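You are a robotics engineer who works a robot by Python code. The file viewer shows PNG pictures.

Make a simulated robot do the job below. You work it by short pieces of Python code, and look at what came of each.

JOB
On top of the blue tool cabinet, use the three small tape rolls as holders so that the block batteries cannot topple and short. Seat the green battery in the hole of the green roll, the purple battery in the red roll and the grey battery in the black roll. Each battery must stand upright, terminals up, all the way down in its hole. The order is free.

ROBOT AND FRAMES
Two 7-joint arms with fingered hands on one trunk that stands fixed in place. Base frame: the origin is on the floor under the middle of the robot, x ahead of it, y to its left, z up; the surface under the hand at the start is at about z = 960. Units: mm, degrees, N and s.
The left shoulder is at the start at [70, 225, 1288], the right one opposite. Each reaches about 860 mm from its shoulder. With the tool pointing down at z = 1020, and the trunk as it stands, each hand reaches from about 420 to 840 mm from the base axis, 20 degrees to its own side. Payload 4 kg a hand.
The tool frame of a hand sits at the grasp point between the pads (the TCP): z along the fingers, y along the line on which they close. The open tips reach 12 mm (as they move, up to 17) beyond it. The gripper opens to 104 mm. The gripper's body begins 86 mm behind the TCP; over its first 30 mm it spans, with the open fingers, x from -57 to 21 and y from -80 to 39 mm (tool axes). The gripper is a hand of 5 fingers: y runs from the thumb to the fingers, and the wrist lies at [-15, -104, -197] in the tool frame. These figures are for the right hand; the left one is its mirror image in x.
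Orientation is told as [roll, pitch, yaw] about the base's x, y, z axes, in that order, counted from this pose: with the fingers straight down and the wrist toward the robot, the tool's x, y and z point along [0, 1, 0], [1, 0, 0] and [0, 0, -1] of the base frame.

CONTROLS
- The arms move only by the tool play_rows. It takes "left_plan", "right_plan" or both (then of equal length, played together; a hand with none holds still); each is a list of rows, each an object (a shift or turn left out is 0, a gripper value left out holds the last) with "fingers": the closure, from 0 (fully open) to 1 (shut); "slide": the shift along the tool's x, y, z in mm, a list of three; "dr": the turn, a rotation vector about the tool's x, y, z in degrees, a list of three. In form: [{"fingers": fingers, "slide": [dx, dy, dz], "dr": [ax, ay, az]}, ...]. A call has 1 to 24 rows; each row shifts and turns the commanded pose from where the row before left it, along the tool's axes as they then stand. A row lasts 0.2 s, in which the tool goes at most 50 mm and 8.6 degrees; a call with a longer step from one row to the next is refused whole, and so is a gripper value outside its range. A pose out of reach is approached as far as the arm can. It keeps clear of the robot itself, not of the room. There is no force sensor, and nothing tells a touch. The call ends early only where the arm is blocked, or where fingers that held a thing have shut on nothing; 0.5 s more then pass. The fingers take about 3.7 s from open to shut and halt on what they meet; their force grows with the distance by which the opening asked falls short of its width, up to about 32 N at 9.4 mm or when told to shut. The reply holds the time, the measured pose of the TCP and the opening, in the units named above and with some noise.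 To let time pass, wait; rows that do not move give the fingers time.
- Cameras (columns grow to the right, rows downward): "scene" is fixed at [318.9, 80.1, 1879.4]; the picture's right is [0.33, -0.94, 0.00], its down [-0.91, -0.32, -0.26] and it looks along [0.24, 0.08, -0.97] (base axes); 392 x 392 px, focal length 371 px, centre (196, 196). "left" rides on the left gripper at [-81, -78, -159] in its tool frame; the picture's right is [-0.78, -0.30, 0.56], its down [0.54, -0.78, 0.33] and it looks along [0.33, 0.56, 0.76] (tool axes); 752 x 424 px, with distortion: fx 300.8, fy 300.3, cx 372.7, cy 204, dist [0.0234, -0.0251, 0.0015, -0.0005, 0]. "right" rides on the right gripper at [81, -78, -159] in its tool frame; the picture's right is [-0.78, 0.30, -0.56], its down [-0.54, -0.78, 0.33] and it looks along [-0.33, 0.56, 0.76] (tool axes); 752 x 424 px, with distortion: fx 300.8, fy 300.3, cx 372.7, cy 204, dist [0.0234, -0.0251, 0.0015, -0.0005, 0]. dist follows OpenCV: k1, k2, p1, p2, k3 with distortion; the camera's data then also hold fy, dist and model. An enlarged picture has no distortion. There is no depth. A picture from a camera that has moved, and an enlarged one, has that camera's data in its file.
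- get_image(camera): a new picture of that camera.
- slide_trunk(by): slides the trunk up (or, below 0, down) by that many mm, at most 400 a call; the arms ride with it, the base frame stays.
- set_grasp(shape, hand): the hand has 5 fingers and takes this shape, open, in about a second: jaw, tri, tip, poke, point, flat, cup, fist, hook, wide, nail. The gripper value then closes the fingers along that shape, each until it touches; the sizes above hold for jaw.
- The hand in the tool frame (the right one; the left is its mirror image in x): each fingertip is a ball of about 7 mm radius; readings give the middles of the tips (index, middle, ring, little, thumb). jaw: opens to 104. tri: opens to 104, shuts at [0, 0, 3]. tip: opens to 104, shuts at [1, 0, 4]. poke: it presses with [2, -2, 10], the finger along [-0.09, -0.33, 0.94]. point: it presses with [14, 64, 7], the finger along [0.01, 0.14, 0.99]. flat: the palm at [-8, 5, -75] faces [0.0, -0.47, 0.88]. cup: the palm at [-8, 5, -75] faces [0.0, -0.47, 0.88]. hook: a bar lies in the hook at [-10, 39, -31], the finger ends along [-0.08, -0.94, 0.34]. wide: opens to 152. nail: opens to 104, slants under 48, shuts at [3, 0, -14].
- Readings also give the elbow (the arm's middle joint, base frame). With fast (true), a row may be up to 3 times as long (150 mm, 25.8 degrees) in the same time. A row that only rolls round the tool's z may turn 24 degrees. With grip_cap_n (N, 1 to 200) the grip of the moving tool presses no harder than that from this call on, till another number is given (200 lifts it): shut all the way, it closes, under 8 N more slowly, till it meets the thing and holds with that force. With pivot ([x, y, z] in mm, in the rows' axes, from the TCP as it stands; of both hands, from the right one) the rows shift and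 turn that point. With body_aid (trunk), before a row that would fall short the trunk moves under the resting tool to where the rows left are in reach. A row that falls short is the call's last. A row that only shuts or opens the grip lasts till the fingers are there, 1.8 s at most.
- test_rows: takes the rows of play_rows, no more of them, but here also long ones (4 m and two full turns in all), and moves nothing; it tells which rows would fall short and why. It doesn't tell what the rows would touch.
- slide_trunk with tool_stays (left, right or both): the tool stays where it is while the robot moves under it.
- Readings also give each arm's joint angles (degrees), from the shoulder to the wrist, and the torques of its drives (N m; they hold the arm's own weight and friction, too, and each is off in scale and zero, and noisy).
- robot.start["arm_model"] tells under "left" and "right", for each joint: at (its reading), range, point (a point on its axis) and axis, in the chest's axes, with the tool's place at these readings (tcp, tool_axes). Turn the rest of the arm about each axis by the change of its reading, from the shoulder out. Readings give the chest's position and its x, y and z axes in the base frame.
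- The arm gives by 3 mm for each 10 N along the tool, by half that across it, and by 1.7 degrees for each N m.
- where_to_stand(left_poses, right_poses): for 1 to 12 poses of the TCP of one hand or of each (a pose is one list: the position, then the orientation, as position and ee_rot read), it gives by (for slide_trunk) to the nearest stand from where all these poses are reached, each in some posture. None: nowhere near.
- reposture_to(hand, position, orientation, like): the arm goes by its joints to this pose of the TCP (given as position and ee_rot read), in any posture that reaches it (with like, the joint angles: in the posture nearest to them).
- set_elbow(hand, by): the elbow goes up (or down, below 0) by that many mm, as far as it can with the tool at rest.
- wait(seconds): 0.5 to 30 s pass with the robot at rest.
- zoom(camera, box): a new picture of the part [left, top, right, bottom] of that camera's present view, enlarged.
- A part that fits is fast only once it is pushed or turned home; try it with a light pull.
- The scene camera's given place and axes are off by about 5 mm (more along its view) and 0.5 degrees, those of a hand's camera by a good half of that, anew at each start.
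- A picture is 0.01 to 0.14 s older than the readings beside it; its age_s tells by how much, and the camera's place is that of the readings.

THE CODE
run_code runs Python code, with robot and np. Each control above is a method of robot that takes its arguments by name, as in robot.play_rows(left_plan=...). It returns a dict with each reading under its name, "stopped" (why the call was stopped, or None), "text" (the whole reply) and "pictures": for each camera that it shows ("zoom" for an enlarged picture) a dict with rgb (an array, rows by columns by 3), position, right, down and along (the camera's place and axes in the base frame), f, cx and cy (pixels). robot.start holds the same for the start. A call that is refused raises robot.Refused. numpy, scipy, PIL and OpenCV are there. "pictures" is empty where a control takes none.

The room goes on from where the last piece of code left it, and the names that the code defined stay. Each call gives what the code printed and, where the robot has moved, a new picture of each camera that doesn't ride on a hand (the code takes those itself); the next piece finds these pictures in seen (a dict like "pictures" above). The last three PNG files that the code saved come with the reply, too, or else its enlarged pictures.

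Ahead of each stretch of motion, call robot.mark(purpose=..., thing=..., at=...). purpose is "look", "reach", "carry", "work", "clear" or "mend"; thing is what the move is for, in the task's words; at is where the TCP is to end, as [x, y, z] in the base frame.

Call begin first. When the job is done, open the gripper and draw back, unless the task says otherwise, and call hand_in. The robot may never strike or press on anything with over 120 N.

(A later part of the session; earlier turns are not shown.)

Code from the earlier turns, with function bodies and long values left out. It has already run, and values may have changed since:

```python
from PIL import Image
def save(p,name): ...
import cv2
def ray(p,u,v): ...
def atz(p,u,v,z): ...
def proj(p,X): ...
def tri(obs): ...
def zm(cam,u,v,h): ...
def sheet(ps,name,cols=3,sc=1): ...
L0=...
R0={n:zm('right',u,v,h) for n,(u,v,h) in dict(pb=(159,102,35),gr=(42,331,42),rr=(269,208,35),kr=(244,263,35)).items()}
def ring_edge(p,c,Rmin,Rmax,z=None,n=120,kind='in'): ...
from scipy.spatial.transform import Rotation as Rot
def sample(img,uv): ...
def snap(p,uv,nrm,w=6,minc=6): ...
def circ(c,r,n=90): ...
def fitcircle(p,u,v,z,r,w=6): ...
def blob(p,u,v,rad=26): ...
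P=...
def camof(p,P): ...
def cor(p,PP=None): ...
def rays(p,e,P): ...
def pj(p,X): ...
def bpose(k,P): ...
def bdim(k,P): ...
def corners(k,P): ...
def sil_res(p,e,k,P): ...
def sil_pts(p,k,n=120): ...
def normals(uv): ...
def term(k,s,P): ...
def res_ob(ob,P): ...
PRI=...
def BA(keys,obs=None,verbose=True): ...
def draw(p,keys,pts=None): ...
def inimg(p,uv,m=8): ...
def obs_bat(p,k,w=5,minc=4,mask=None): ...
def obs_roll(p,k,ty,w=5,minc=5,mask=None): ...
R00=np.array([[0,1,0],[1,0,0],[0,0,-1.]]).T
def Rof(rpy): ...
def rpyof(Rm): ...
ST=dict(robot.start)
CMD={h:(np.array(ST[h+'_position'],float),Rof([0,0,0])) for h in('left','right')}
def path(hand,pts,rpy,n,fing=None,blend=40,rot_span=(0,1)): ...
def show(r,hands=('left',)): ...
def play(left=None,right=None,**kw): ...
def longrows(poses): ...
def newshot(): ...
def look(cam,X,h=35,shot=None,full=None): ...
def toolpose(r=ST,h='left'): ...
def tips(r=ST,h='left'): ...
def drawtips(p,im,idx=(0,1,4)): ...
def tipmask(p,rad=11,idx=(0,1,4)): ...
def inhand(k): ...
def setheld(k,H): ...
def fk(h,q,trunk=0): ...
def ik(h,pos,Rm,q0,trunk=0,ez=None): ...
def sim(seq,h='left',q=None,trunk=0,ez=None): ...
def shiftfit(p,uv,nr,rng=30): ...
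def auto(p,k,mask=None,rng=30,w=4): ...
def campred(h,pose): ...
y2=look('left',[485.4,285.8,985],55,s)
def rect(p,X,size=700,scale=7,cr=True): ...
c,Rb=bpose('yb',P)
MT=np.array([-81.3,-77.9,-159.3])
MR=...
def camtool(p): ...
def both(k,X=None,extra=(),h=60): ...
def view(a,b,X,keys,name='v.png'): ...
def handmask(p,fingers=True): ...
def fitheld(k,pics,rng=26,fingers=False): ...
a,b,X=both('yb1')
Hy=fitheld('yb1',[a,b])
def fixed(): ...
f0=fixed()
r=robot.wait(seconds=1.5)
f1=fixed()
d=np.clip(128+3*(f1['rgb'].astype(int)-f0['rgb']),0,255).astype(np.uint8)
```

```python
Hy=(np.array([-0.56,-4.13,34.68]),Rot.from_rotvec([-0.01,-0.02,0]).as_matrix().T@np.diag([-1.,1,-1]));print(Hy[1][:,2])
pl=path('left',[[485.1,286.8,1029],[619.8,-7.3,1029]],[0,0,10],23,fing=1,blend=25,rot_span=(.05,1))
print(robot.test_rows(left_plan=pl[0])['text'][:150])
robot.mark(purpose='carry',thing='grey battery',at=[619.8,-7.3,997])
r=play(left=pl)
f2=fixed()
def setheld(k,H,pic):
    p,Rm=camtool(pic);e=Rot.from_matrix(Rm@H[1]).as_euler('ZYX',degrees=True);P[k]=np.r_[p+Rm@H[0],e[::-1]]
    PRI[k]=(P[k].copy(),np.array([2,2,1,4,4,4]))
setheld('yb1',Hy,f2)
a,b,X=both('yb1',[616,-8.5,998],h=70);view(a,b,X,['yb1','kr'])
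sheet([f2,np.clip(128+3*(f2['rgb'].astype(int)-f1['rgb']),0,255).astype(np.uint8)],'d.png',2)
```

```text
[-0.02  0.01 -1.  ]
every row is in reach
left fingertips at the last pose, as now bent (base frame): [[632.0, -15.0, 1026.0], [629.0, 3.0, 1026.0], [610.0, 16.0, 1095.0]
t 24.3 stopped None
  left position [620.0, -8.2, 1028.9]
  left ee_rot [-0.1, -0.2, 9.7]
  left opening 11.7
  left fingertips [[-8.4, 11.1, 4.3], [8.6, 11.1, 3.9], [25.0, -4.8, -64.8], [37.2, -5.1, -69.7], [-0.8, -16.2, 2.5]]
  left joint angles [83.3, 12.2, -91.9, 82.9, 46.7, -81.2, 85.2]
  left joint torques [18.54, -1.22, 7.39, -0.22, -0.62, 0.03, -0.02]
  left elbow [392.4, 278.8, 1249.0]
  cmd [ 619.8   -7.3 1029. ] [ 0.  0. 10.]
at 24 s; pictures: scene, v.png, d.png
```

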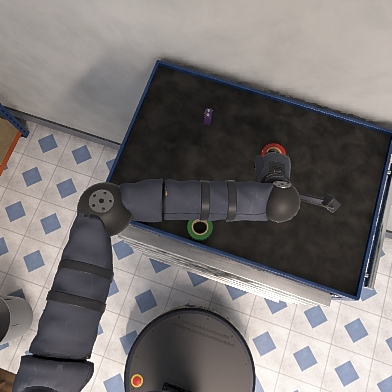

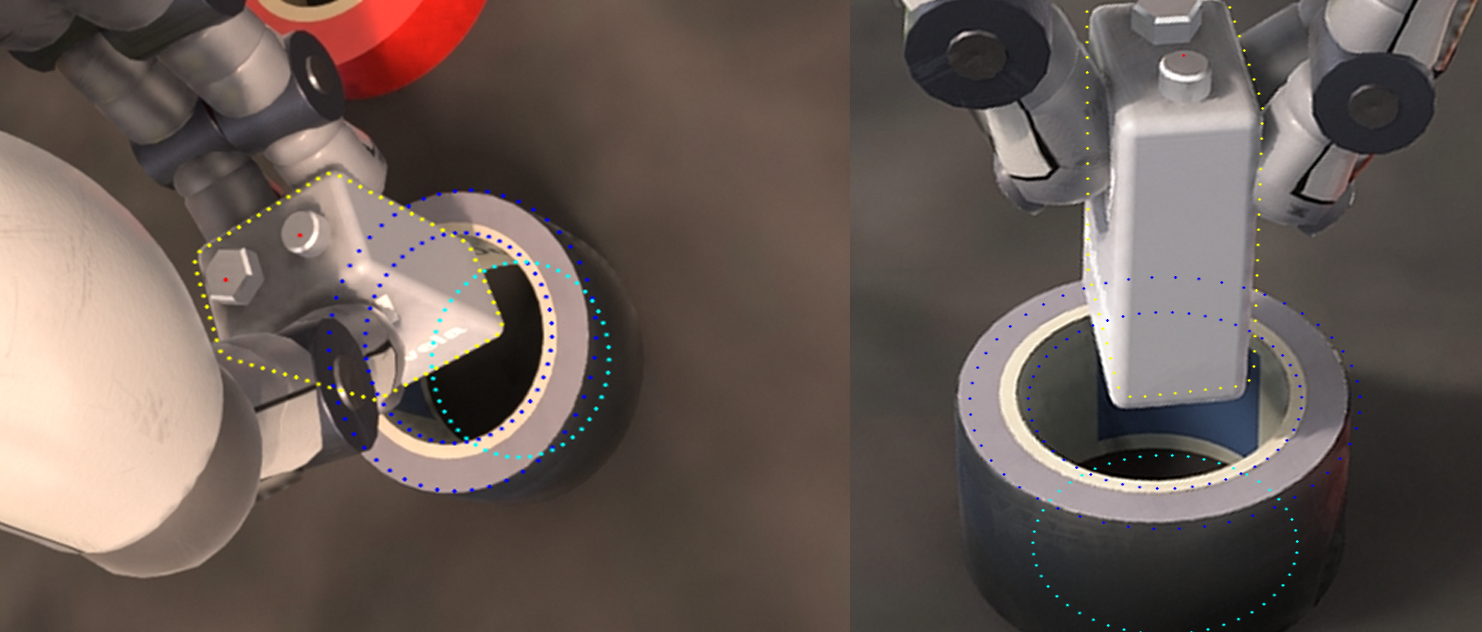

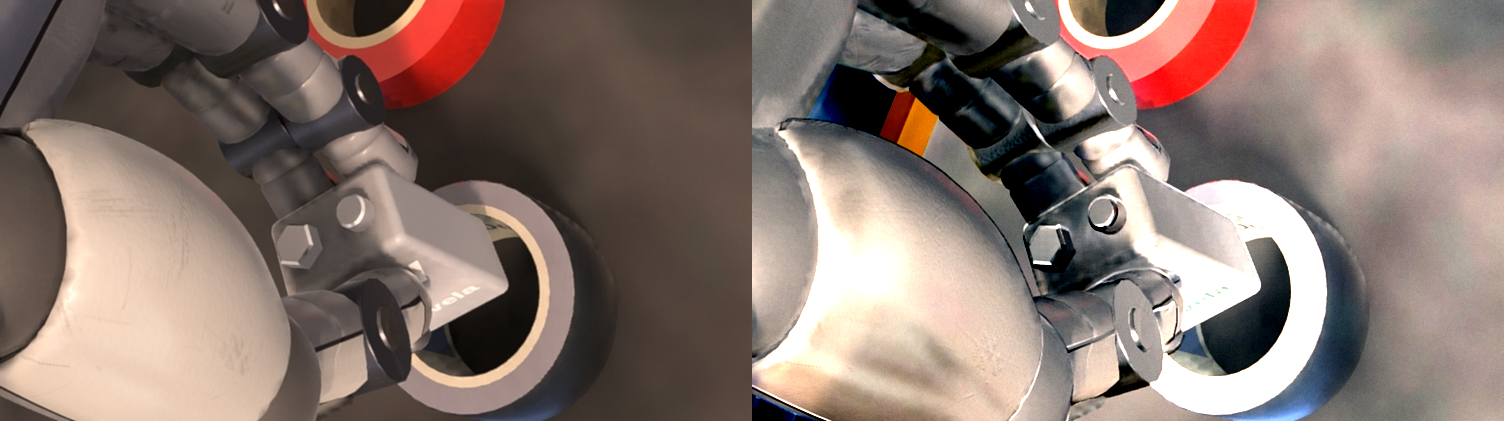

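```python
def batmask(p,k,mm=2.5):
    uv=sil_pts(p,k,60)[0].astype(np.float32);sc=p['f']/np.linalg.norm(bpose(k,P)[0]-p['position'])
    return lambda a:np.array([cv2.pointPolygonTest(uv,(float(x),float(y)),True)<-mm*sc for x,y in a])
def relfit(kb,kr,pics,rng=14):
    ro=[]
    for p in pics:
        hm,bm=handmask(p),batmask(p,kb);ro.append(auto(p,kr,lambda a:hm(a)&bm(a),rng,2.5))
    sh=[p['shot'] for p in pics]
    for k in sh: PRI[k]=(np.zeros(6),np.array([1.2,1.2,1.2,.08,.08,.08]))
    BA(sh,ro,False);ro=[]
    for p in pics:
        hm,bm=handmask(p),batmask(p,kb)
        for ty in 'io': ro.append(obs_roll(p,kr,ty,3,4,lambda a:hm(a)&bm(a)))
    BA(sh,ro);print([(len(o[2]),res_ob(o,P).mean().round(2),res_ob(o,P).std().round(2)) for o in ro])
    H=fitheld(kb,pics,rng)
    c,Rb=bpose(kb,P);print('bottom - hole',c-np.r_[P[kr][:2],P['z0']],'axis',Rb[:,2]);return H
Hy=relfit('yb1','kr',[a,b]);view(a,b,X,['yb1','kr'])
```

```text
kr L shift [-6  0] 34
kr R shift [-6  4] 45
cost 3.5
s16 [ 1.18 -0.29 -0.07  0.    0.02 -0.01] +- [0.36 0.37 0.76 0.08 0.08 0.08]
s17 [ 1.1  -0.71  0.48  0.03  0.04  0.01] +- [0.61 0.57 0.88 0.07 0.07 0.08]
[(34, np.float64(-0.07), np.float64(0.06)), (39, np.float64(0.04), np.float64(0.06)), (44, np.float64(-0.01), np.float64(0.11)), (50, np.float64(-0.01), np.float64(0.11))]
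yb1 L shift [ 6 -2] 30
yb1 R shift [10  2] 44
cost 6.1
yb1 [617.02  -8.93 992.7   -1.87   0.82 -81.04] +- [0.13 0.24 0.26 0.31 0.69 0.64]
[(47, np.float64(0.16)), (63, np.float64(0.14))]
in hand: bottom [-0.24 -3.52 36.63] axis [-0.02  0.04 -1.  ] xb [-1.   -0.01  0.02]
tips in battery [[7.4, 13.6, 33.0], [-9.6, 13.3, 33.1], [0.2, -13.9, 33.7]]
bottom - hole [ 1.14 -0.39 32.88] axis [ 0.03 -0.01  1.  ]
at 24 s; pictures: v.png
```

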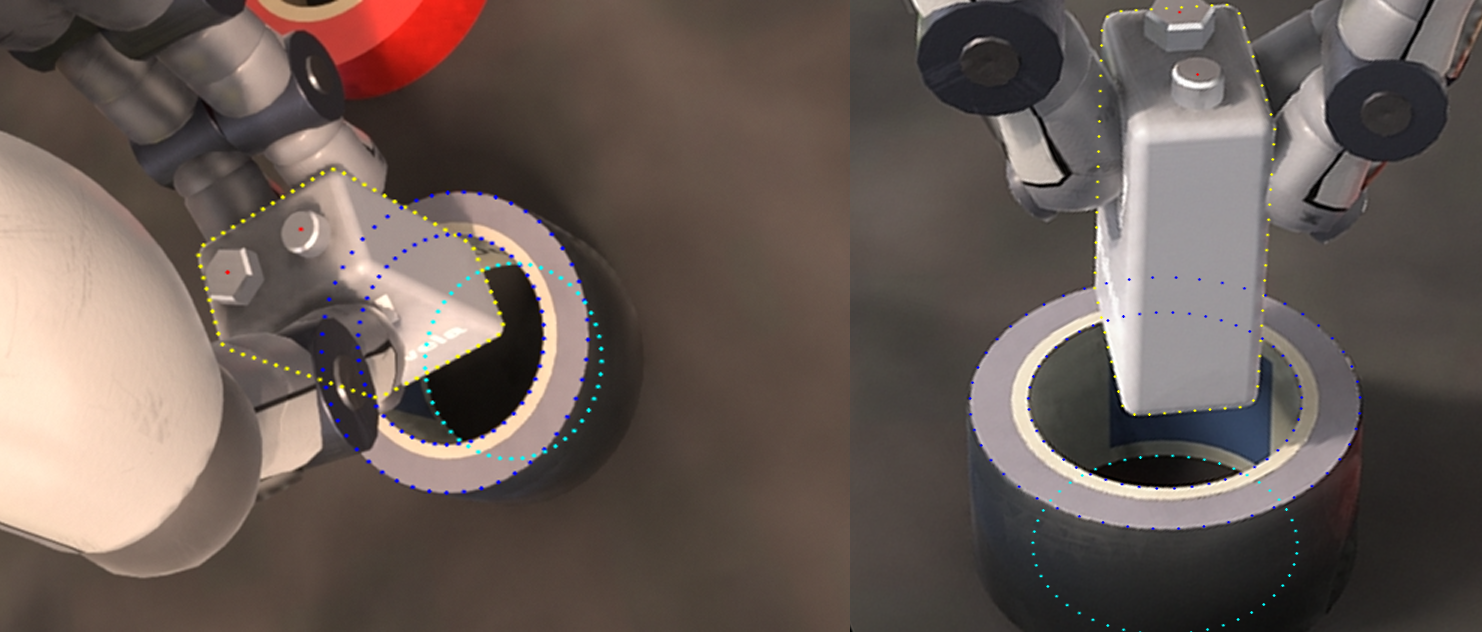

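```python
p0=CMD['left'][0].copy();q=p0+[-2.3,.5,0]
r=play(left=path('left',[q+[0,0,-5],q+[0,0,-30.5]],[0,-1.8,10],9,fing=1,blend=3,rot_span=(0,.2)))
f2=fixed();setheld('yb1',Hy,f2)
a,b,X=both('yb1',[616,-8.5,990],h=70);Hy=relfit('yb1','kr',[a,b]) if False else Hy
view(a,b,X,['yb1'])
```

```text
t 26.6 stopped None
  left position [616.7, -7.3, 999.3]
  left ee_rot [-0.3, -2.1, 9.8]
  left opening 11.7
  left fingertips [[-8.4, 11.1, 4.3], [8.6, 11.1, 3.9], [25.0, -4.8, -64.8], [37.2, -5.1, -69.7], [-0.8, -16.2, 2.5]]
  left joint angles [80.3, 12.2, -93.7, 83.6, 41.9, -79.5, 88.2]
  left joint torques [18.23, -1.36, 6.97, 0.29, -0.78, -0.14, 0.02]
  left elbow [390.2, 277.0, 1230.0]
  cmd [617.5  -6.8 998.5] [-0.  -1.8 10. ]
at 27 s; pictures: scene, v.png
```

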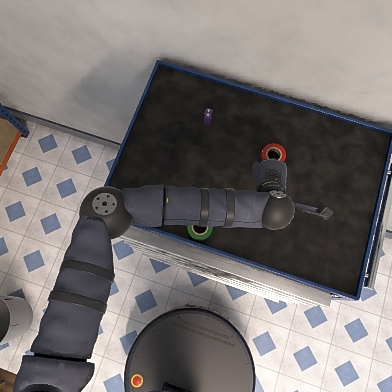

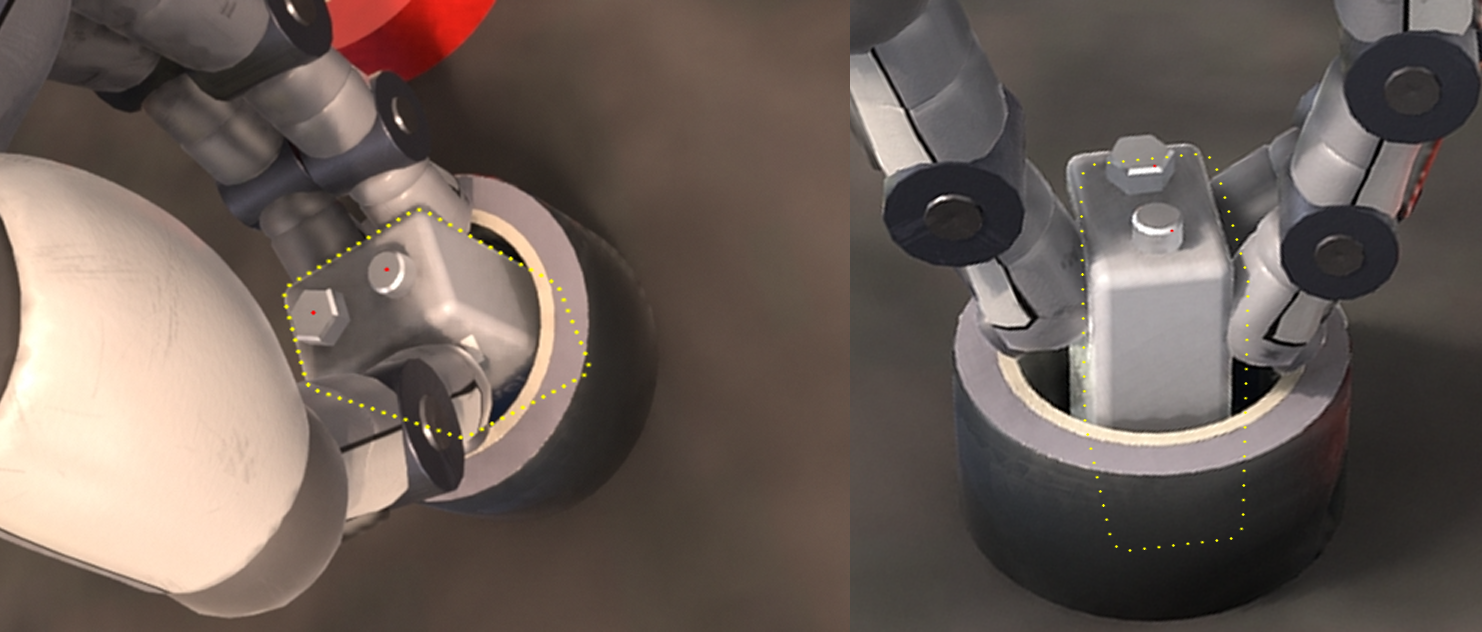

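```python
robot.mark(purpose='clear',thing='grey battery',at=[616,-7,1040])
r=robot.play_rows(left_plan=[{'fingers':.68}]);show(r)
a1,b1,X1=both('yb1',[616,-8.5,990],h=70)
r=play(left=path('left',[[616,-7,1042]],None,5,fing=.62))
P['yb1']=np.r_[P['kr'][:2],P['z0'],0,0,-81];PRI['yb1']=(P['yb1'].copy(),np.array([3,3,3,5,5,5]))
a,b,X=both('yb1',[616,-8.5,990],h=60);view(a,b,X,['yb1'])
```

```text
t 28.1 stopped None
  left position [616.6, -7.3, 999.5]
  left ee_rot [-0.3, -2.1, 9.8]
  left opening 33.2
  left fingertips [[-10.0, 23.7, 4.0], [8.4, 23.2, 4.3], [25.1, -6.5, -55.5], [35.4, -9.2, -61.6], [0.2, -24.6, 3.2]]
  left joint angles [80.3, 12.2, -93.7, 83.6, 41.9, -79.5, 88.2]
  left joint torques [18.26, -0.74, 7.04, 0.16, -0.69, -0.07, -0.02]
  left elbow [394.0, 274.2, 1231.1]
  cmd [617.5  -6.8 998.5] [-0.  -1.8 10. ]
t 29.6 stopped None
  left position [616.3, -6.9, 1041.9]
  left ee_rot [-0.2, -2.1, 9.8]
  left opening 37.8
  left fingertips [[-9.1, 27.3, 3.2], [7.6, 26.0, 3.7], [24.7, -6.7, -55.3], [35.4, -9.2, -61.6], [-0.2, -28.4, 3.1]]
  left joint angles [85.3, 12.9, -92.7, 85.9, 46.6, -82.3, 87.3]
  left joint torques [18.99, -1.05, 7.53, 0.01, -0.64, -0.14, -0.04]
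  left elbow [398.0, 276.8, 1258.4]
  cmd [ 616.   -7. 1042.] [-0.  -1.8 10. ]
at 30 s; pictures: scene, v.png
```

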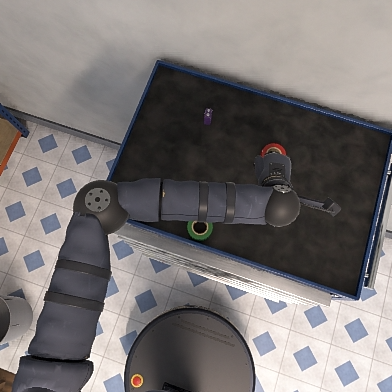

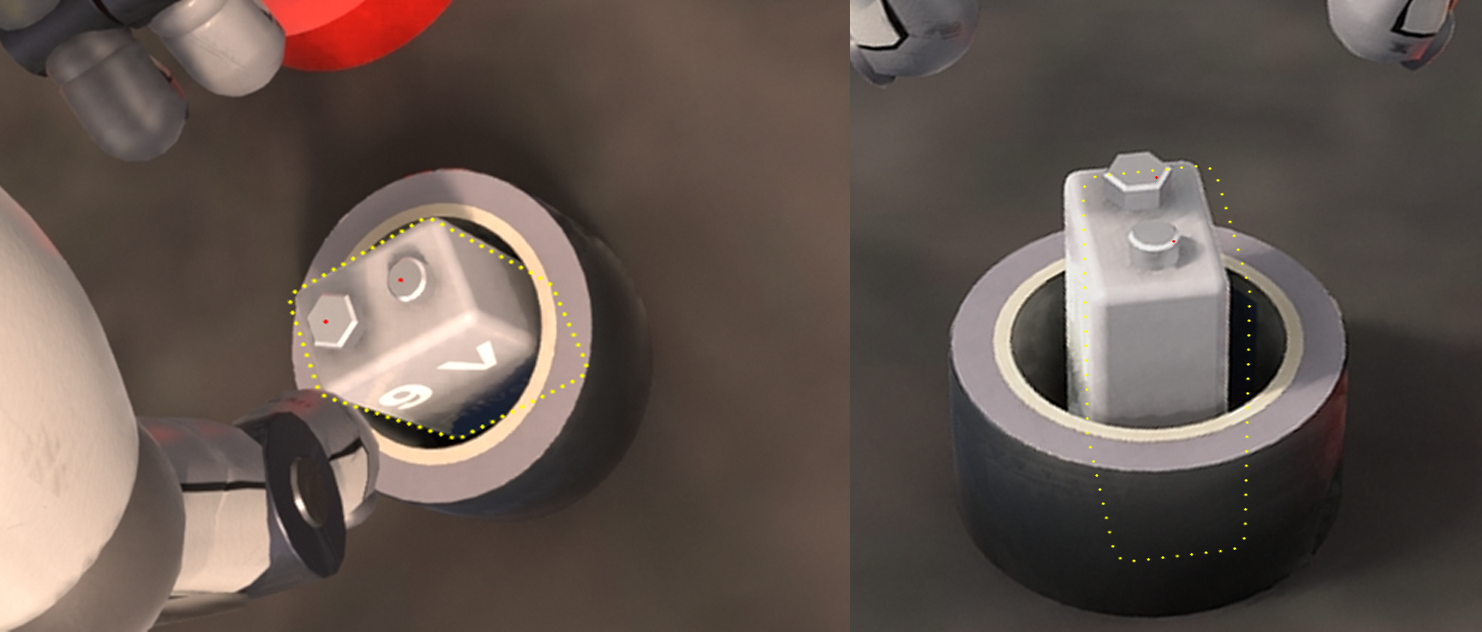

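```python
robot.mark(purpose='reach',thing='purple battery',at=[752.5,196.3,995])
r=robot.set_grasp(shape='tip',hand='left');show(r)
pl=path('left',[[680,90,1055],[753,196.5,1055],[753,196.5,1028]],[0,0,8.9],14,fing=.55,blend=30)
print(robot.test_rows(left_plan=pl[0]+[{'slide':[0,0,35]}])['text'][:200])
r=play(left=pl)
a,b,X=both('pb',[752.4,196.2,1000],h=60);view(a,b,X,['pb'])
```

```text
t 30.5 stopped None
  left position [616.5, -7.2, 1042.3]
  left ee_rot [-0.2, -2.1, 9.8]
  left opening 92.7
  left fingertips [[-1.5, 58.2, 1.8], [8.6, -2.5, -44.2], [24.7, -6.7, -55.3], [35.4, -9.2, -61.6], [0.0, -57.7, 2.0]]
  left joint angles [85.3, 12.9, -92.6, 85.9, 46.7, -82.3, 87.3]
  left joint torques [18.17, -0.73, 7.21, -0.29, -0.69, -0.05, -0.03]
  left elbow [398.0, 276.8, 1258.4]
  cmd [ 616.   -7. 1042.] [-0.  -1.8 10. ]
every row is in reach
left fingertips at the last pose, as now bent (base frame): [[810.0, 205.0, 992.0], [749.0, 204.0, 1039.0], [742.0, 220.0, 1049.0], [738.0, 230.0, 1056.0], [695.0, 187.0, 992.0]]
t 33.8 stopped None
  left position [753.2, 196.7, 1027.6]
  left ee_rot [0.1, -0.1, 9.0]
  left opening 47.4
  left fingertips [[0.7, 30.7, 3.8], [8.5, -3.7, -46.9], [24.5, -7.6, -55.9], [35.4, -9.2, -61.6], [0.2, -30.5, 3.6]]
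  left joint angles [82.8, 24.5, -87.7, 56.9, 57.2, -59.4, 50.1]
  left joint torques [20.24, -0.38, 5.93, -0.39, -0.5, 0.42, 0.01]
  left elbow [374.7, 341.8, 1248.3]
  cmd [ 753.   196.5 1028. ] [0.  0.  8.9]
at 34 s; pictures: scene, v.png
```

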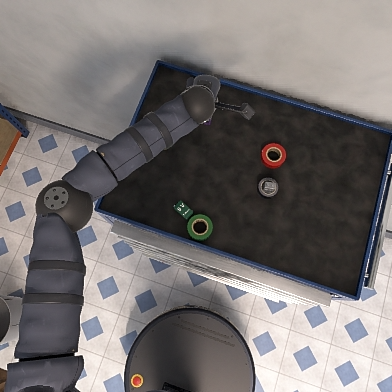

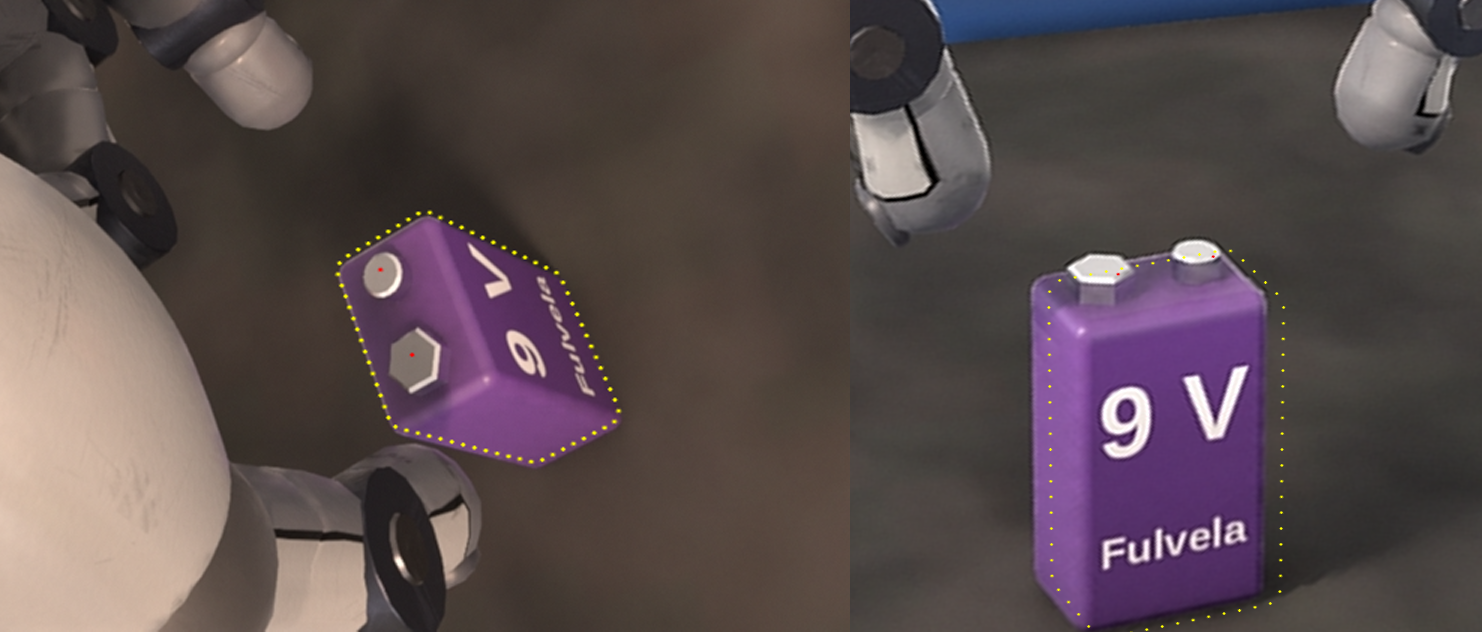

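```python
def locate(p,k,mask=None,rng=16):
    PRI[p['shot']]=(np.zeros(6),np.array([1.,1.,1.,.08,.08,.08]))
    m=mask or handmask(p);o=auto(p,k,m,rng);BA([p['shot']],[o],False)
    o=obs_bat(p,k,3,3,m) if k[1]=='b' else obs_roll(p,k,'i',3,4,m);BA([p['shot']],[o]);return o
o=locate(a,'pb');locate(b,'pb')
t=camtool(a);c,Rb=bpose('pb',P);print(t[0],(t[0]-c)@Rb)
# pinch middle is at tool x=+0.4
want=c-t[1]@np.array([.4,0,0]);d=(want-t[0])[:2];print(d)
q=np.r_[CMD['left'][0][:2]+0.7*d,994.5]
r=play(left=path('left',[q+[0,0,20],q],None,6,fing=.62))
a,b,X=both('pb',[752.4,196.2,990],h=60);locate(a,'pb');locate(b,'pb');view(a,b,X,['pb'])
t=camtool(a);print(t[0],(t[0]-c)@Rb,((t[0]+np.array(ST['left_fingertips'])@t[1].T)-c)@Rb)
```

```text
pb L shift [0 4] 72
cost 0.7
s25 [-0.07 -0.48  0.66  0.02 -0.01 -0.  ] +- [0.33 0.35 0.71 0.08 0.08 0.08]
pb R shift [-8  2] 77
cost 11.2
s26 [ 1.47 -0.59 -0.05  0.03  0.09  0.04] +- [0.76 0.68 0.89 0.06 0.06 0.07]
[ 754.42  196.05 1028.57] [ 1.98 -0.49 68.75]
[-1.97 -0.21]
t 35.2 stopped None
  left position [751.4, 194.6, 994.6]
  left ee_rot [0.2, -0.2, 9.0]
  left opening 39.5
  left fingertips [[0.0, 26.6, 4.0], [8.5, -3.7, -46.9], [24.3, -6.9, -54.3], [37.0, -8.1, -62.3], [-0.5, -28.4, 3.8]]
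  left joint angles [80.3, 23.8, -89.8, 55.6, 56.0, -55.8, 52.0]
  left joint torques [20.56, -0.48, 5.85, -0.38, -0.32, 0.42, 0.0]
  left elbow [377.3, 342.9, 1236.0]
  cmd [751.62 196.35 994.5 ] [0.  0.  8.9]
pb L shift [-2 -2] 67
cost 0.8
s27 [ 0.31  0.43  0.17 -0.01  0.01  0.  ] +- [0.3  0.33 0.68 0.08 0.08 0.08]
pb R shift [-8  2] 76
cost 7.8
s28 [ 1.27 -0.57  0.15  0.03  0.09  0.03] +- [0.75 0.68 0.88 0.06 0.06 0.07]
[752.95 195.51 993.92] [ 0.44 -0.79 34.1 ] [[ 27.06  -0.68  30.22]
 [ -3.51   7.64  80.99]
 [ -6.81  23.41  88.39]
 [ -8.1   36.1   96.4 ]
 [-27.94  -1.4   30.17]]
at 35 s; pictures: scene, v.png
```

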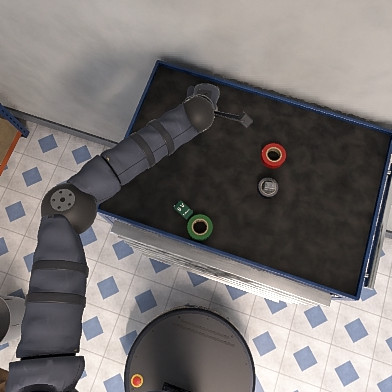

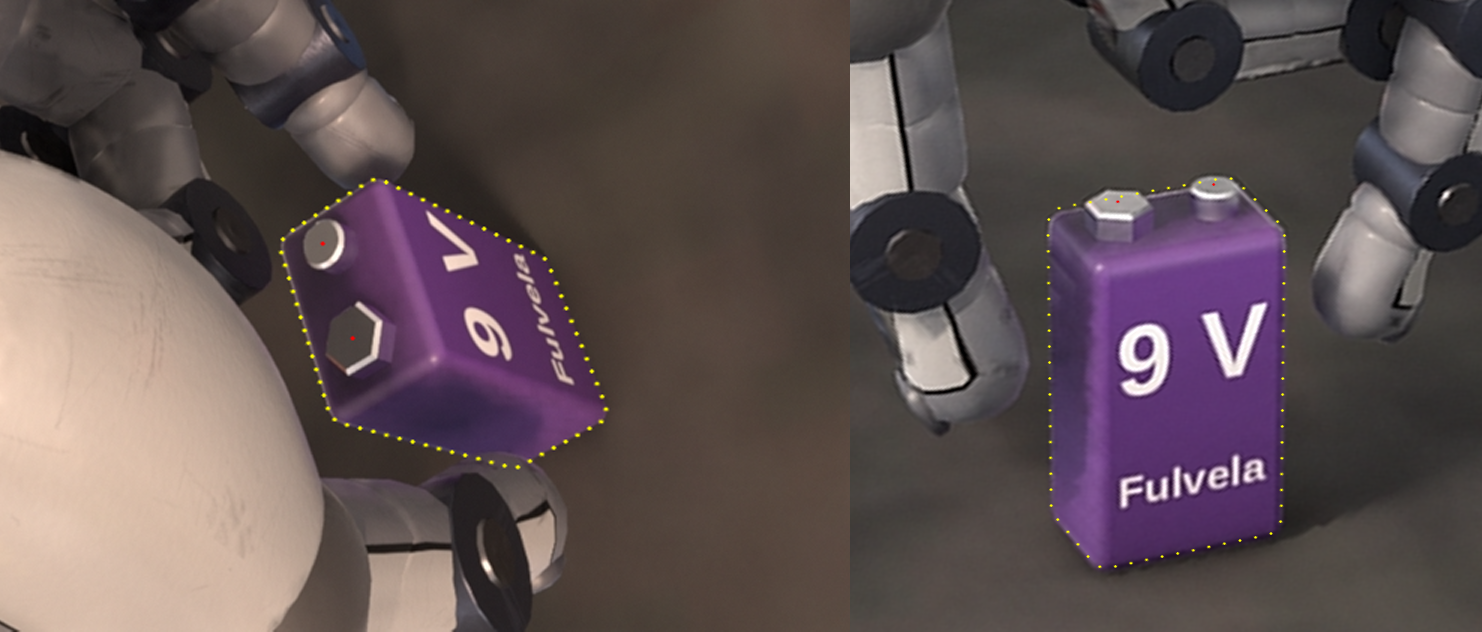

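```python
r=robot.play_rows(left_plan=[{'fingers':1},{'fingers':1},{'fingers':1}],grip_cap_n=13);show(r)
f0=fixed()
t=camtool(a);Hp=(t[1].T@(c-t[0]),t[1].T@Rb)
a,b,X=both('pb',[752.4,196.2,990],h=60);P[b['shot']]=P['s28'].copy();view(a,b,X,['pb'],'v0.png')
if ST['left_opening']>17:
    robot.mark(purpose='carry',thing='purple battery',at=[707,1,996])
    r=play(left=path('left',[CMD['left'][0]+[0,0,6]],None,4,fing=1))
    f1=fixed();setheld('pb1',Hp,f1)
    a,b,X=both('pb1');P[b['shot']]=P['s28'].copy();Hp=fitheld('pb1',[a,b]);view(a,b,X,['pb1'])
    sheet([f0,f1,np.clip(128+3*(f1['rgb'].astype(int)-f0['rgb']),0,255).astype(np.uint8)],'d.png',2)
```

```text
t 37.1 stopped None
  left position [751.5, 194.4, 994.7]
  left ee_rot [0.1, -0.2, 9.0]
  left opening 23.1
  left fingertips [[-1.6, 17.7, 4.1], [7.8, -2.3, -55.2], [25.2, -7.1, -62.5], [35.6, -7.1, -67.2], [-0.1, -17.7, 3.4]]
  left joint angles [80.3, 23.8, -89.8, 55.6, 56.0, -55.8, 52.0]
  left joint torques [20.82, 0.05, 5.88, -0.09, -0.42, 0.36, -0.02]
  left elbow [377.3, 342.9, 1236.0]
  cmd [751.62 196.35 994.5 ] [0.  0.  8.9]
t 38.4 stopped None
  left position [752.0, 195.8, 1001.4]
  left ee_rot [0.1, -0.2, 9.1]
  left opening 23.1
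  left fingertips [[-1.6, 17.7, 4.1], [7.4, -2.0, -57.4], [25.0, -4.1, -66.5], [36.9, -4.6, -71.0], [-0.1, -17.7, 3.4]]
  left joint angles [80.9, 24.1, -89.5, 56.1, 56.3, -56.5, 51.7]
  left joint torques [21.21, -0.37, 6.35, -0.3, -0.35, 0.47, -0.07]
  left elbow [379.0, 343.3, 1242.2]
  cmd [ 751.62  196.35 1000.5 ] [0.  0.  8.9]
pb1 L shift [ 0 -4] 36
pb1 R shift [ 2 -2] 44
cost 8.5
pb1 [753.48 197.05 967.21  -1.52  -0.05   7.66] +- [0.19 0.22 0.25 0.46 0.49 0.98]
[(54, np.float64(0.15)), (55, np.float64(0.35))]
in hand: bottom [ 0.41  0.16 34.25] axis [ 0.03  0.   -1.  ] xb [-0.02  1.    0.  ]
tips in battery [[17.5, -2.4, 30.2], [-2.7, 4.3, 91.8], [-18.0, -1.8, 30.7]]
at 38 s; pictures: scene, v0.png, v.png, d.png
```

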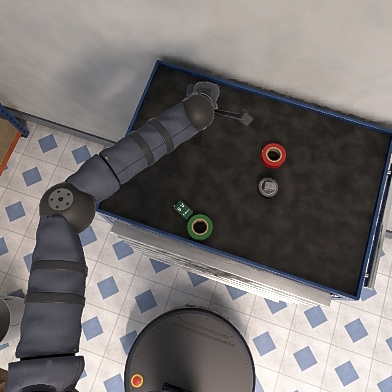

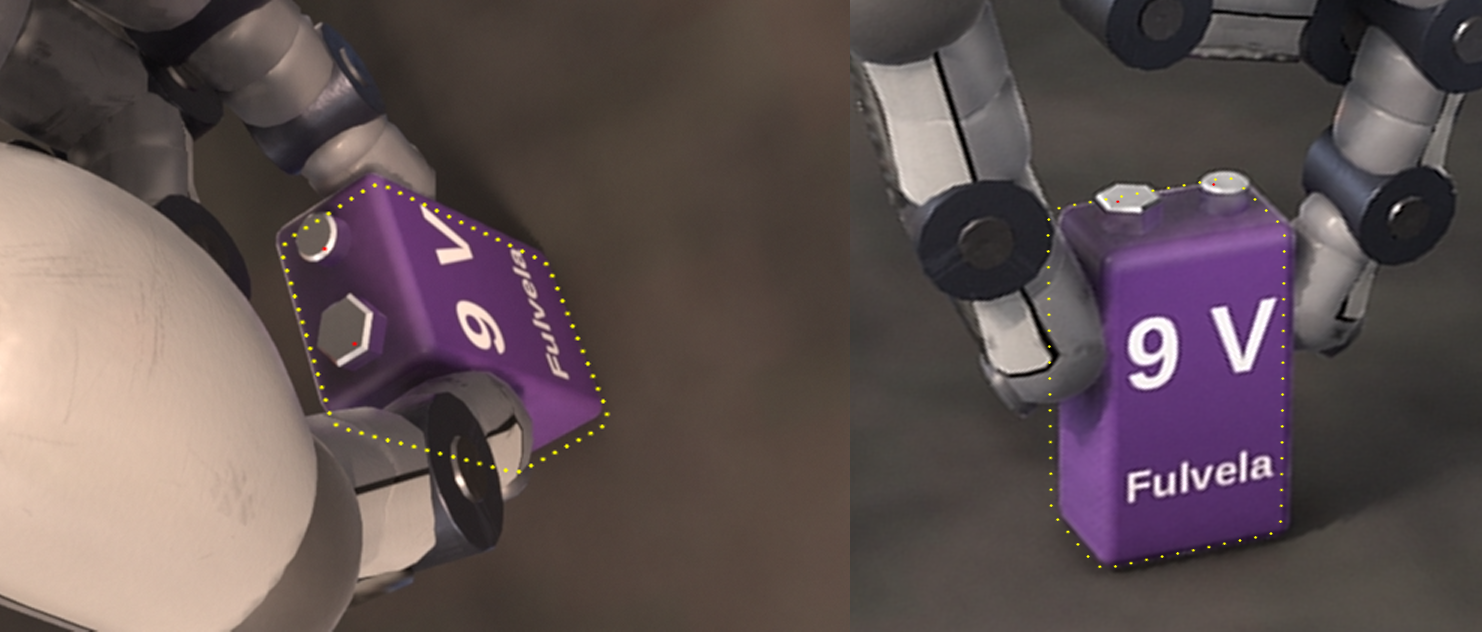

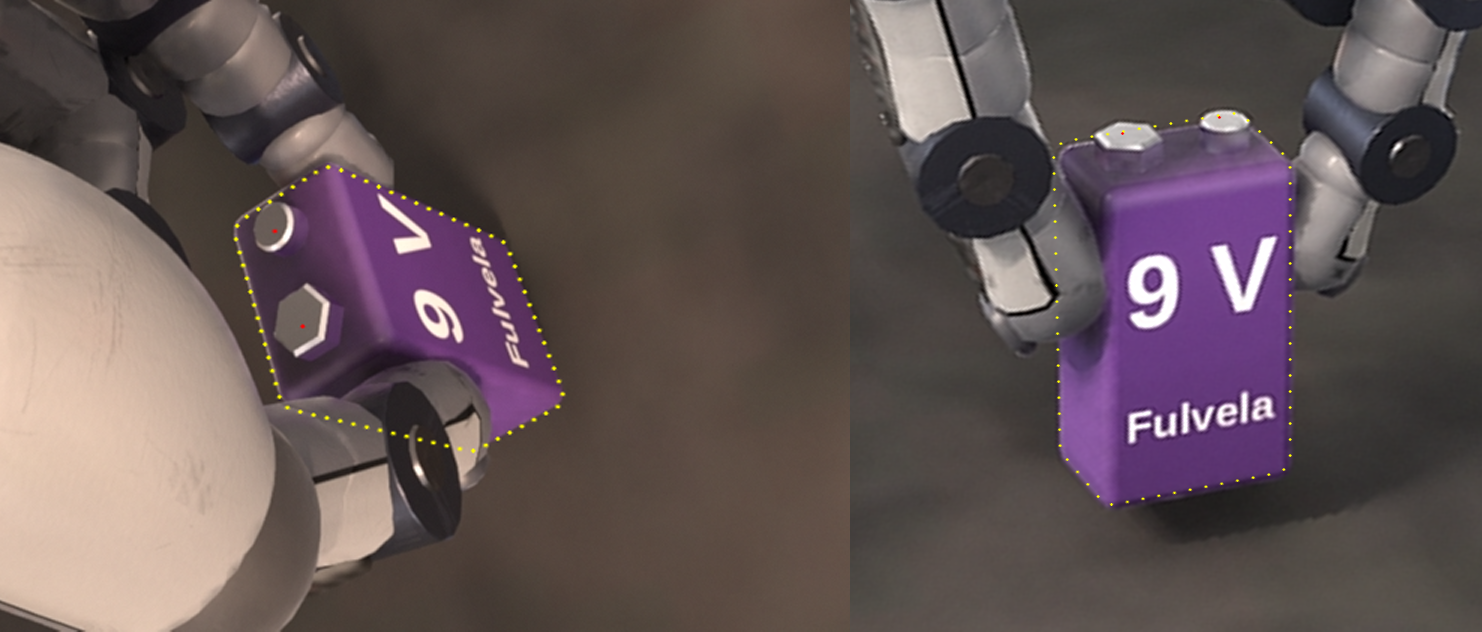

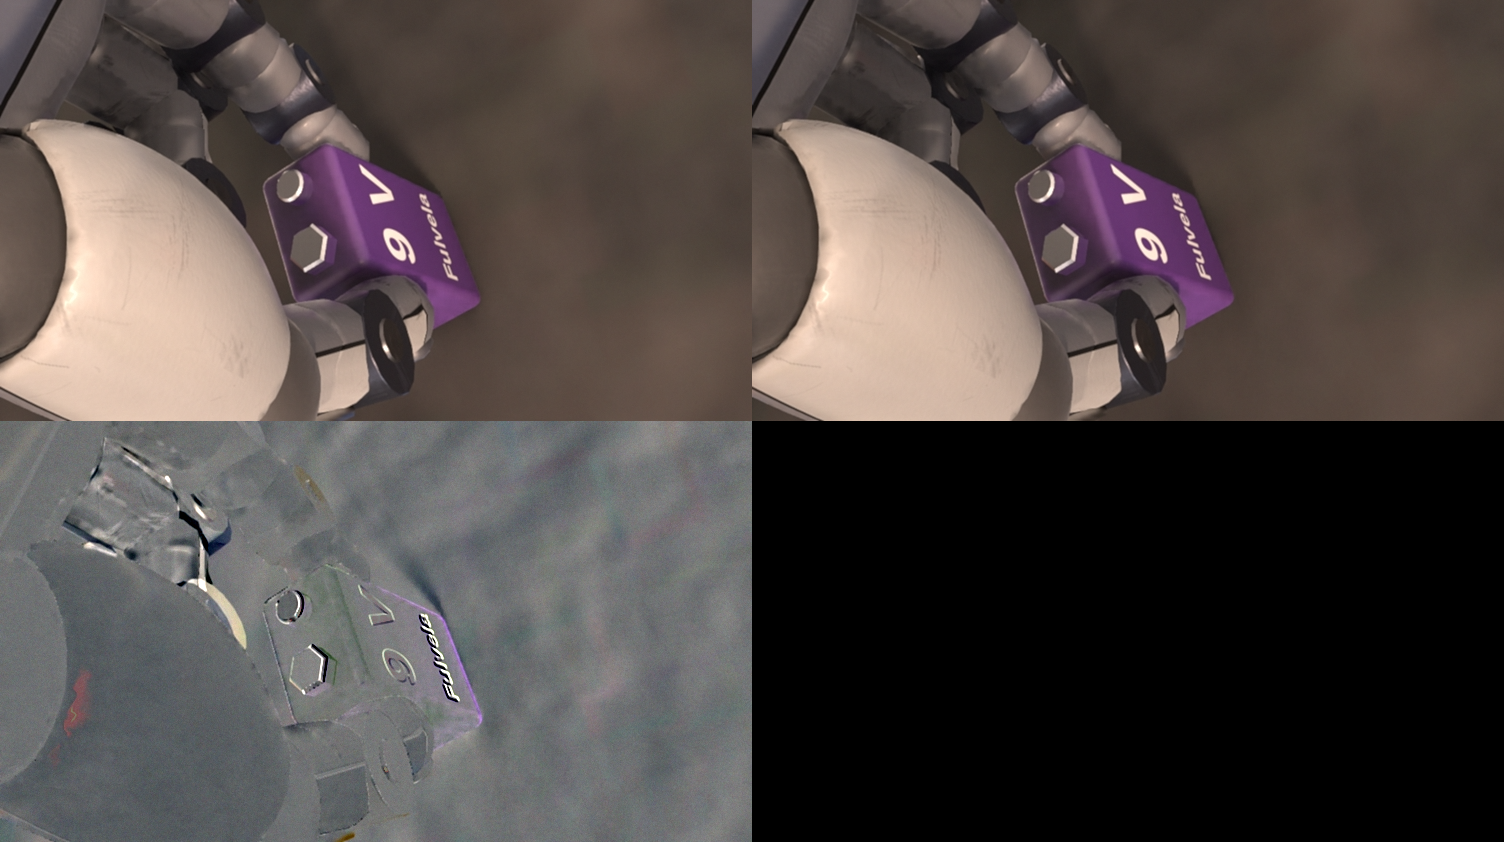

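```python
pl=path('left',[CMD['left'][0]*[1,1,0]+[0,0,1023],[706.3,1.3,1023]],[0,0,-10],16,fing=1,blend=20,rot_span=(.05,1))
print(robot.test_rows(left_plan=pl[0]+[{'slide':[0,0,30]}])['text'][:100])
r=play(left=pl)
f2=fixed();setheld('pb1',Hp,f2)
a,b,X=both('pb1',[707,1.2,996],h=70);P[b['shot']]=P['s28'].copy()
Hp=relfit('pb1','rr',[a,b]);view(a,b,X,['pb1','rr'])
sheet([f2,np.clip(128+3*(f2['rgb'].astype(int)-f1['rgb']),0,255).astype(np.uint8)],'d.png',2)
```

```text
every row is in reach
left fingertips at the last pose, as now bent (base frame): [[724.0, -3.0, 990
t 42.0 stopped None
  left position [707.2, 1.2, 1023.4]
  left ee_rot [0.1, -0.2, -9.8]
  left opening 23.0
  left fingertips [[-1.6, 17.7, 4.1], [7.4, -2.0, -57.4], [25.0, -4.1, -66.5], [36.9, -4.6, -71.0], [-0.1, -17.7, 3.4]]
  left joint angles [82.5, 9.9, -89.4, 60.9, 56.1, -59.2, 50.1]
  left joint torques [20.6, -0.34, 6.53, 0.09, -0.45, 0.44, 0.02]
  left elbow [396.7, 265.4, 1246.8]
  cmd [ 706.3    1.3 1023. ] [  0.   0. -10.]
rr L shift [0 2] 33
rr R shift [-2  0] 39
cost 3.0
s36 [-0.03 -0.51  0.28  0.01 -0.   -0.  ] +- [0.36 0.36 0.67 0.08 0.08 0.08]
s37 [ 2.03 -0.52 -0.11  0.03  0.05  0.01] +- [0.6  0.57 0.88 0.07 0.07 0.08]
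[(33, np.float64(-0.05), np.float64(0.02)), (40, np.float64(0.04), np.float64(0.07)), (39, np.float64(-0.0), np.float64(0.03)), (48, np.float64(-0.07), np.float64(0.07))]
pb1 L shift [ 0 -2] 39
pb1 R shift [ 2 -2] 47
cost 2.6
pb1 [707.32   0.8  989.03  -1.94   1.13 -10.07] +- [0.17 0.19 0.23 0.44 0.36 0.81]
[(52, np.float64(0.13)), (59, np.float64(0.14))]
in hand: bottom [ 0.35  0.27 34.26] axis [ 0.03  0.02 -1.  ] xb [-0.01  1.    0.02]
tips in battery [[16.7, -2.9, 30.5], [-4.6, 4.0, 91.8], [-18.7, -1.5, 30.4]]
bottom - hole [ 0.28 -0.39 29.21] axis [0.03 0.03 1.  ]
at 42 s; pictures: scene, v.png, d.png
```

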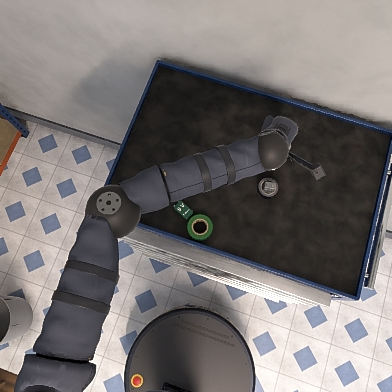

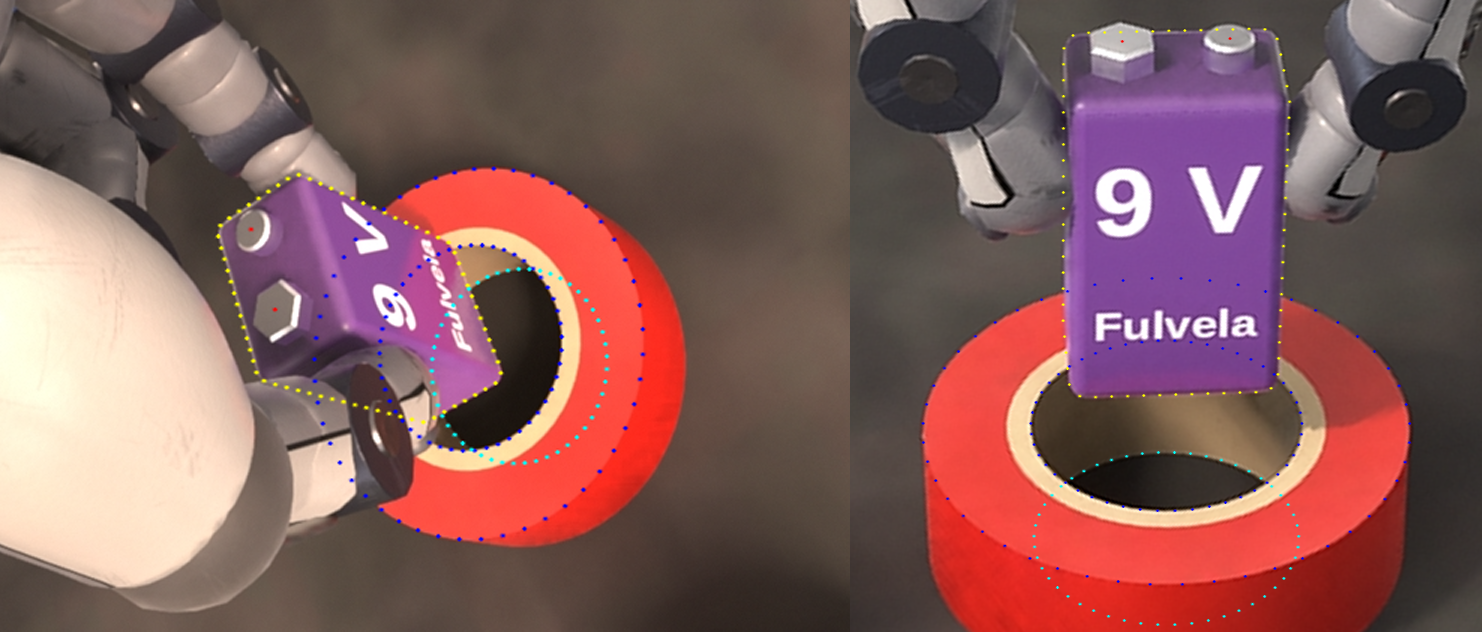

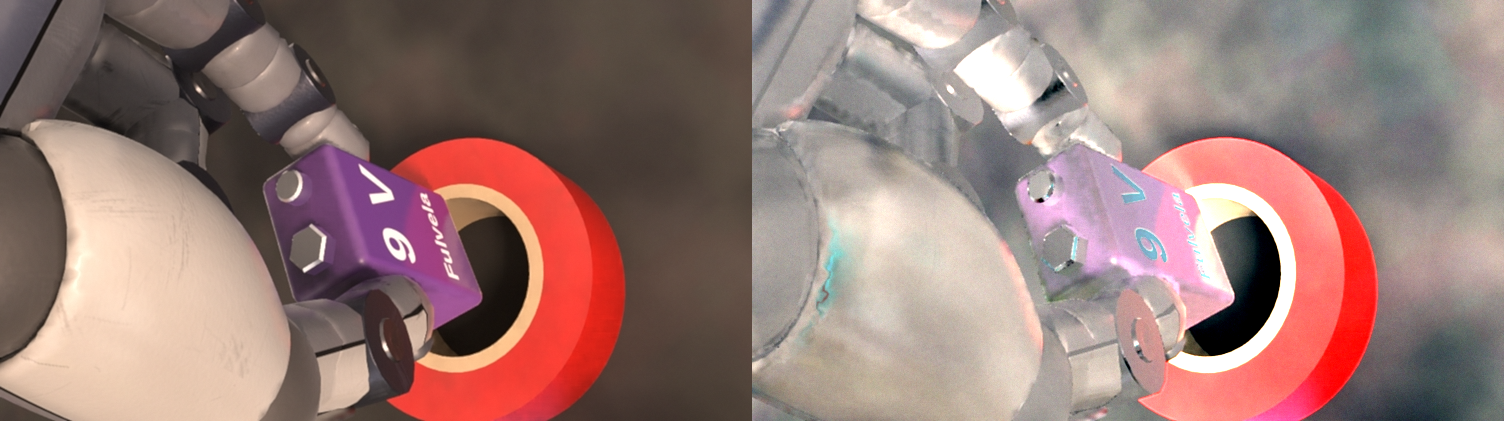

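```python
r=play(left=path('left',[CMD['left'][0]+[-.5,0,-28.8]],None,8,fing=1))
f2=fixed();setheld('pb1',Hp,f2)
a,b,X=both('pb1',[707,1.2,990],h=70);P[b['shot']]=P['s37'].copy();view(a,b,X,['pb1','rr'])
```

```text
t 44.0 stopped None
  left position [704.4, 0.8, 995.5]
  left ee_rot [0.1, -0.2, -9.8]
  left opening 23.2
  left fingertips [[-0.3, 18.3, 3.5], [7.4, -2.0, -57.4], [25.0, -4.1, -66.5], [36.9, -4.6, -71.0], [-2.1, -17.3, 3.4]]
  left joint angles [79.8, 9.4, -90.0, 59.7, 53.9, -57.0, 50.8]
  left joint torques [20.2, -0.66, 6.66, -0.15, -0.36, 0.47, -0.06]
  left elbow [394.8, 258.1, 1230.0]
  cmd [705.8   1.3 994.2] [  0.   0. -10.]
at 44 s; pictures: scene, v.png
```

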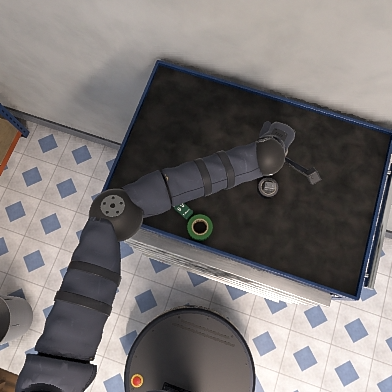

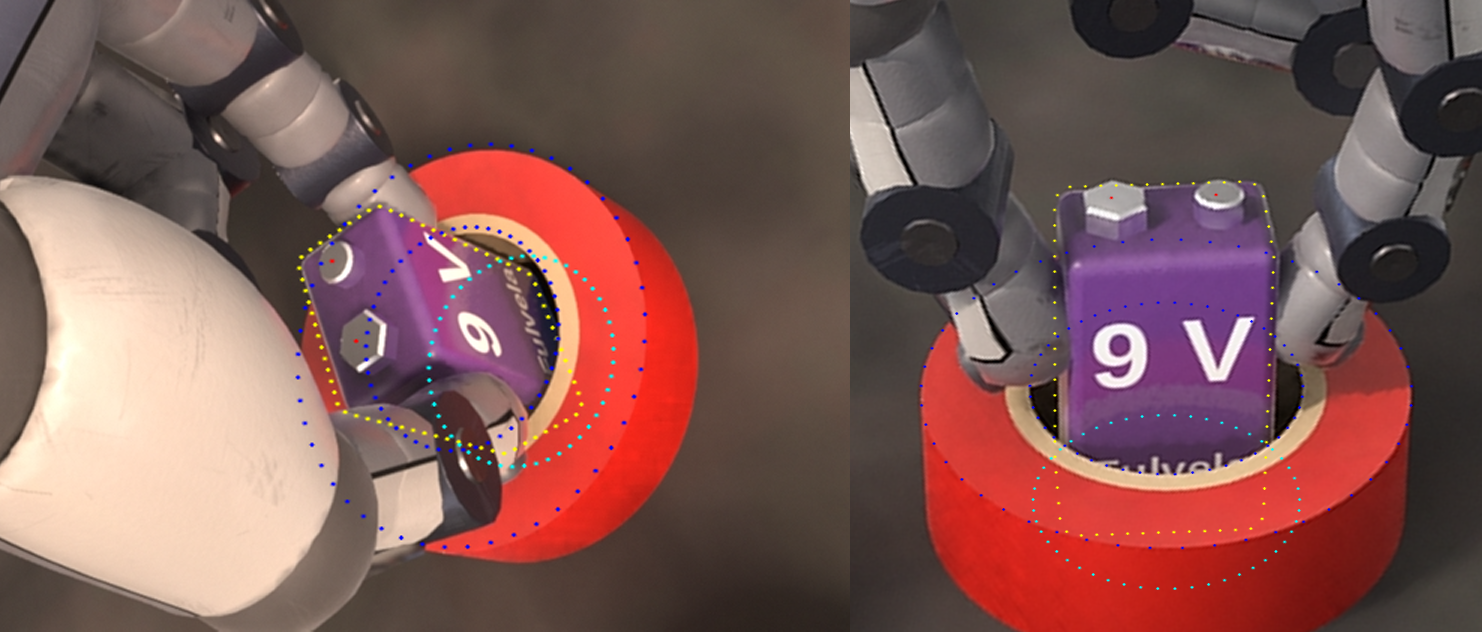

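```python
robot.mark(purpose='clear',thing='purple battery',at=[706,1,1040])
r=robot.play_rows(left_plan=[{'fingers':.6}])
r=play(left=path('left',[CMD['left'][0]*[1,1,0]+[0,0,1040]],None,5,fing=.55))
P['pb1']=np.r_[P['rr'][:2],P['z0'],0,0,-10]
a,b,X=both('pb1',[707,1.2,990],h=60);P[b['shot']]=P['s37'].copy();view(a,b,X,['pb1','rr'])
X=toolpose()[0]+[-20,0,60];hb=look('right',X,110,b['shot']);v=rect(hb,X,900,3.6);save(v,'h.png')
Sg=look('scene',[485,160,970],30);Sh=look('scene',toolpose()[0]+[-50,0,120],50);sheet([draw(Sg,['gbL','gr2']),Sh],'s.png',2,2)
```

```text
t 46.8 stopped None
  left position [705.9, 2.0, 1041.9]
  left ee_rot [0.1, -0.2, -9.8]
  left opening 46.5
  left fingertips [[-0.4, 30.6, 3.8], [8.3, -3.2, -47.3], [25.8, -7.2, -55.9], [36.4, -8.8, -62.6], [-0.6, -31.1, 3.1]]
  left joint angles [84.0, 10.2, -88.8, 61.6, 57.2, -60.6, 49.7]
  left joint torques [20.23, -1.15, 6.44, -0.06, -0.34, 0.28, -0.08]
  left elbow [396.4, 263.9, 1252.9]
  cmd [ 705.8    1.3 1040. ] [  0.   0. -10.]
at 47 s; pictures: scene, v.png, h.png, s.png
```

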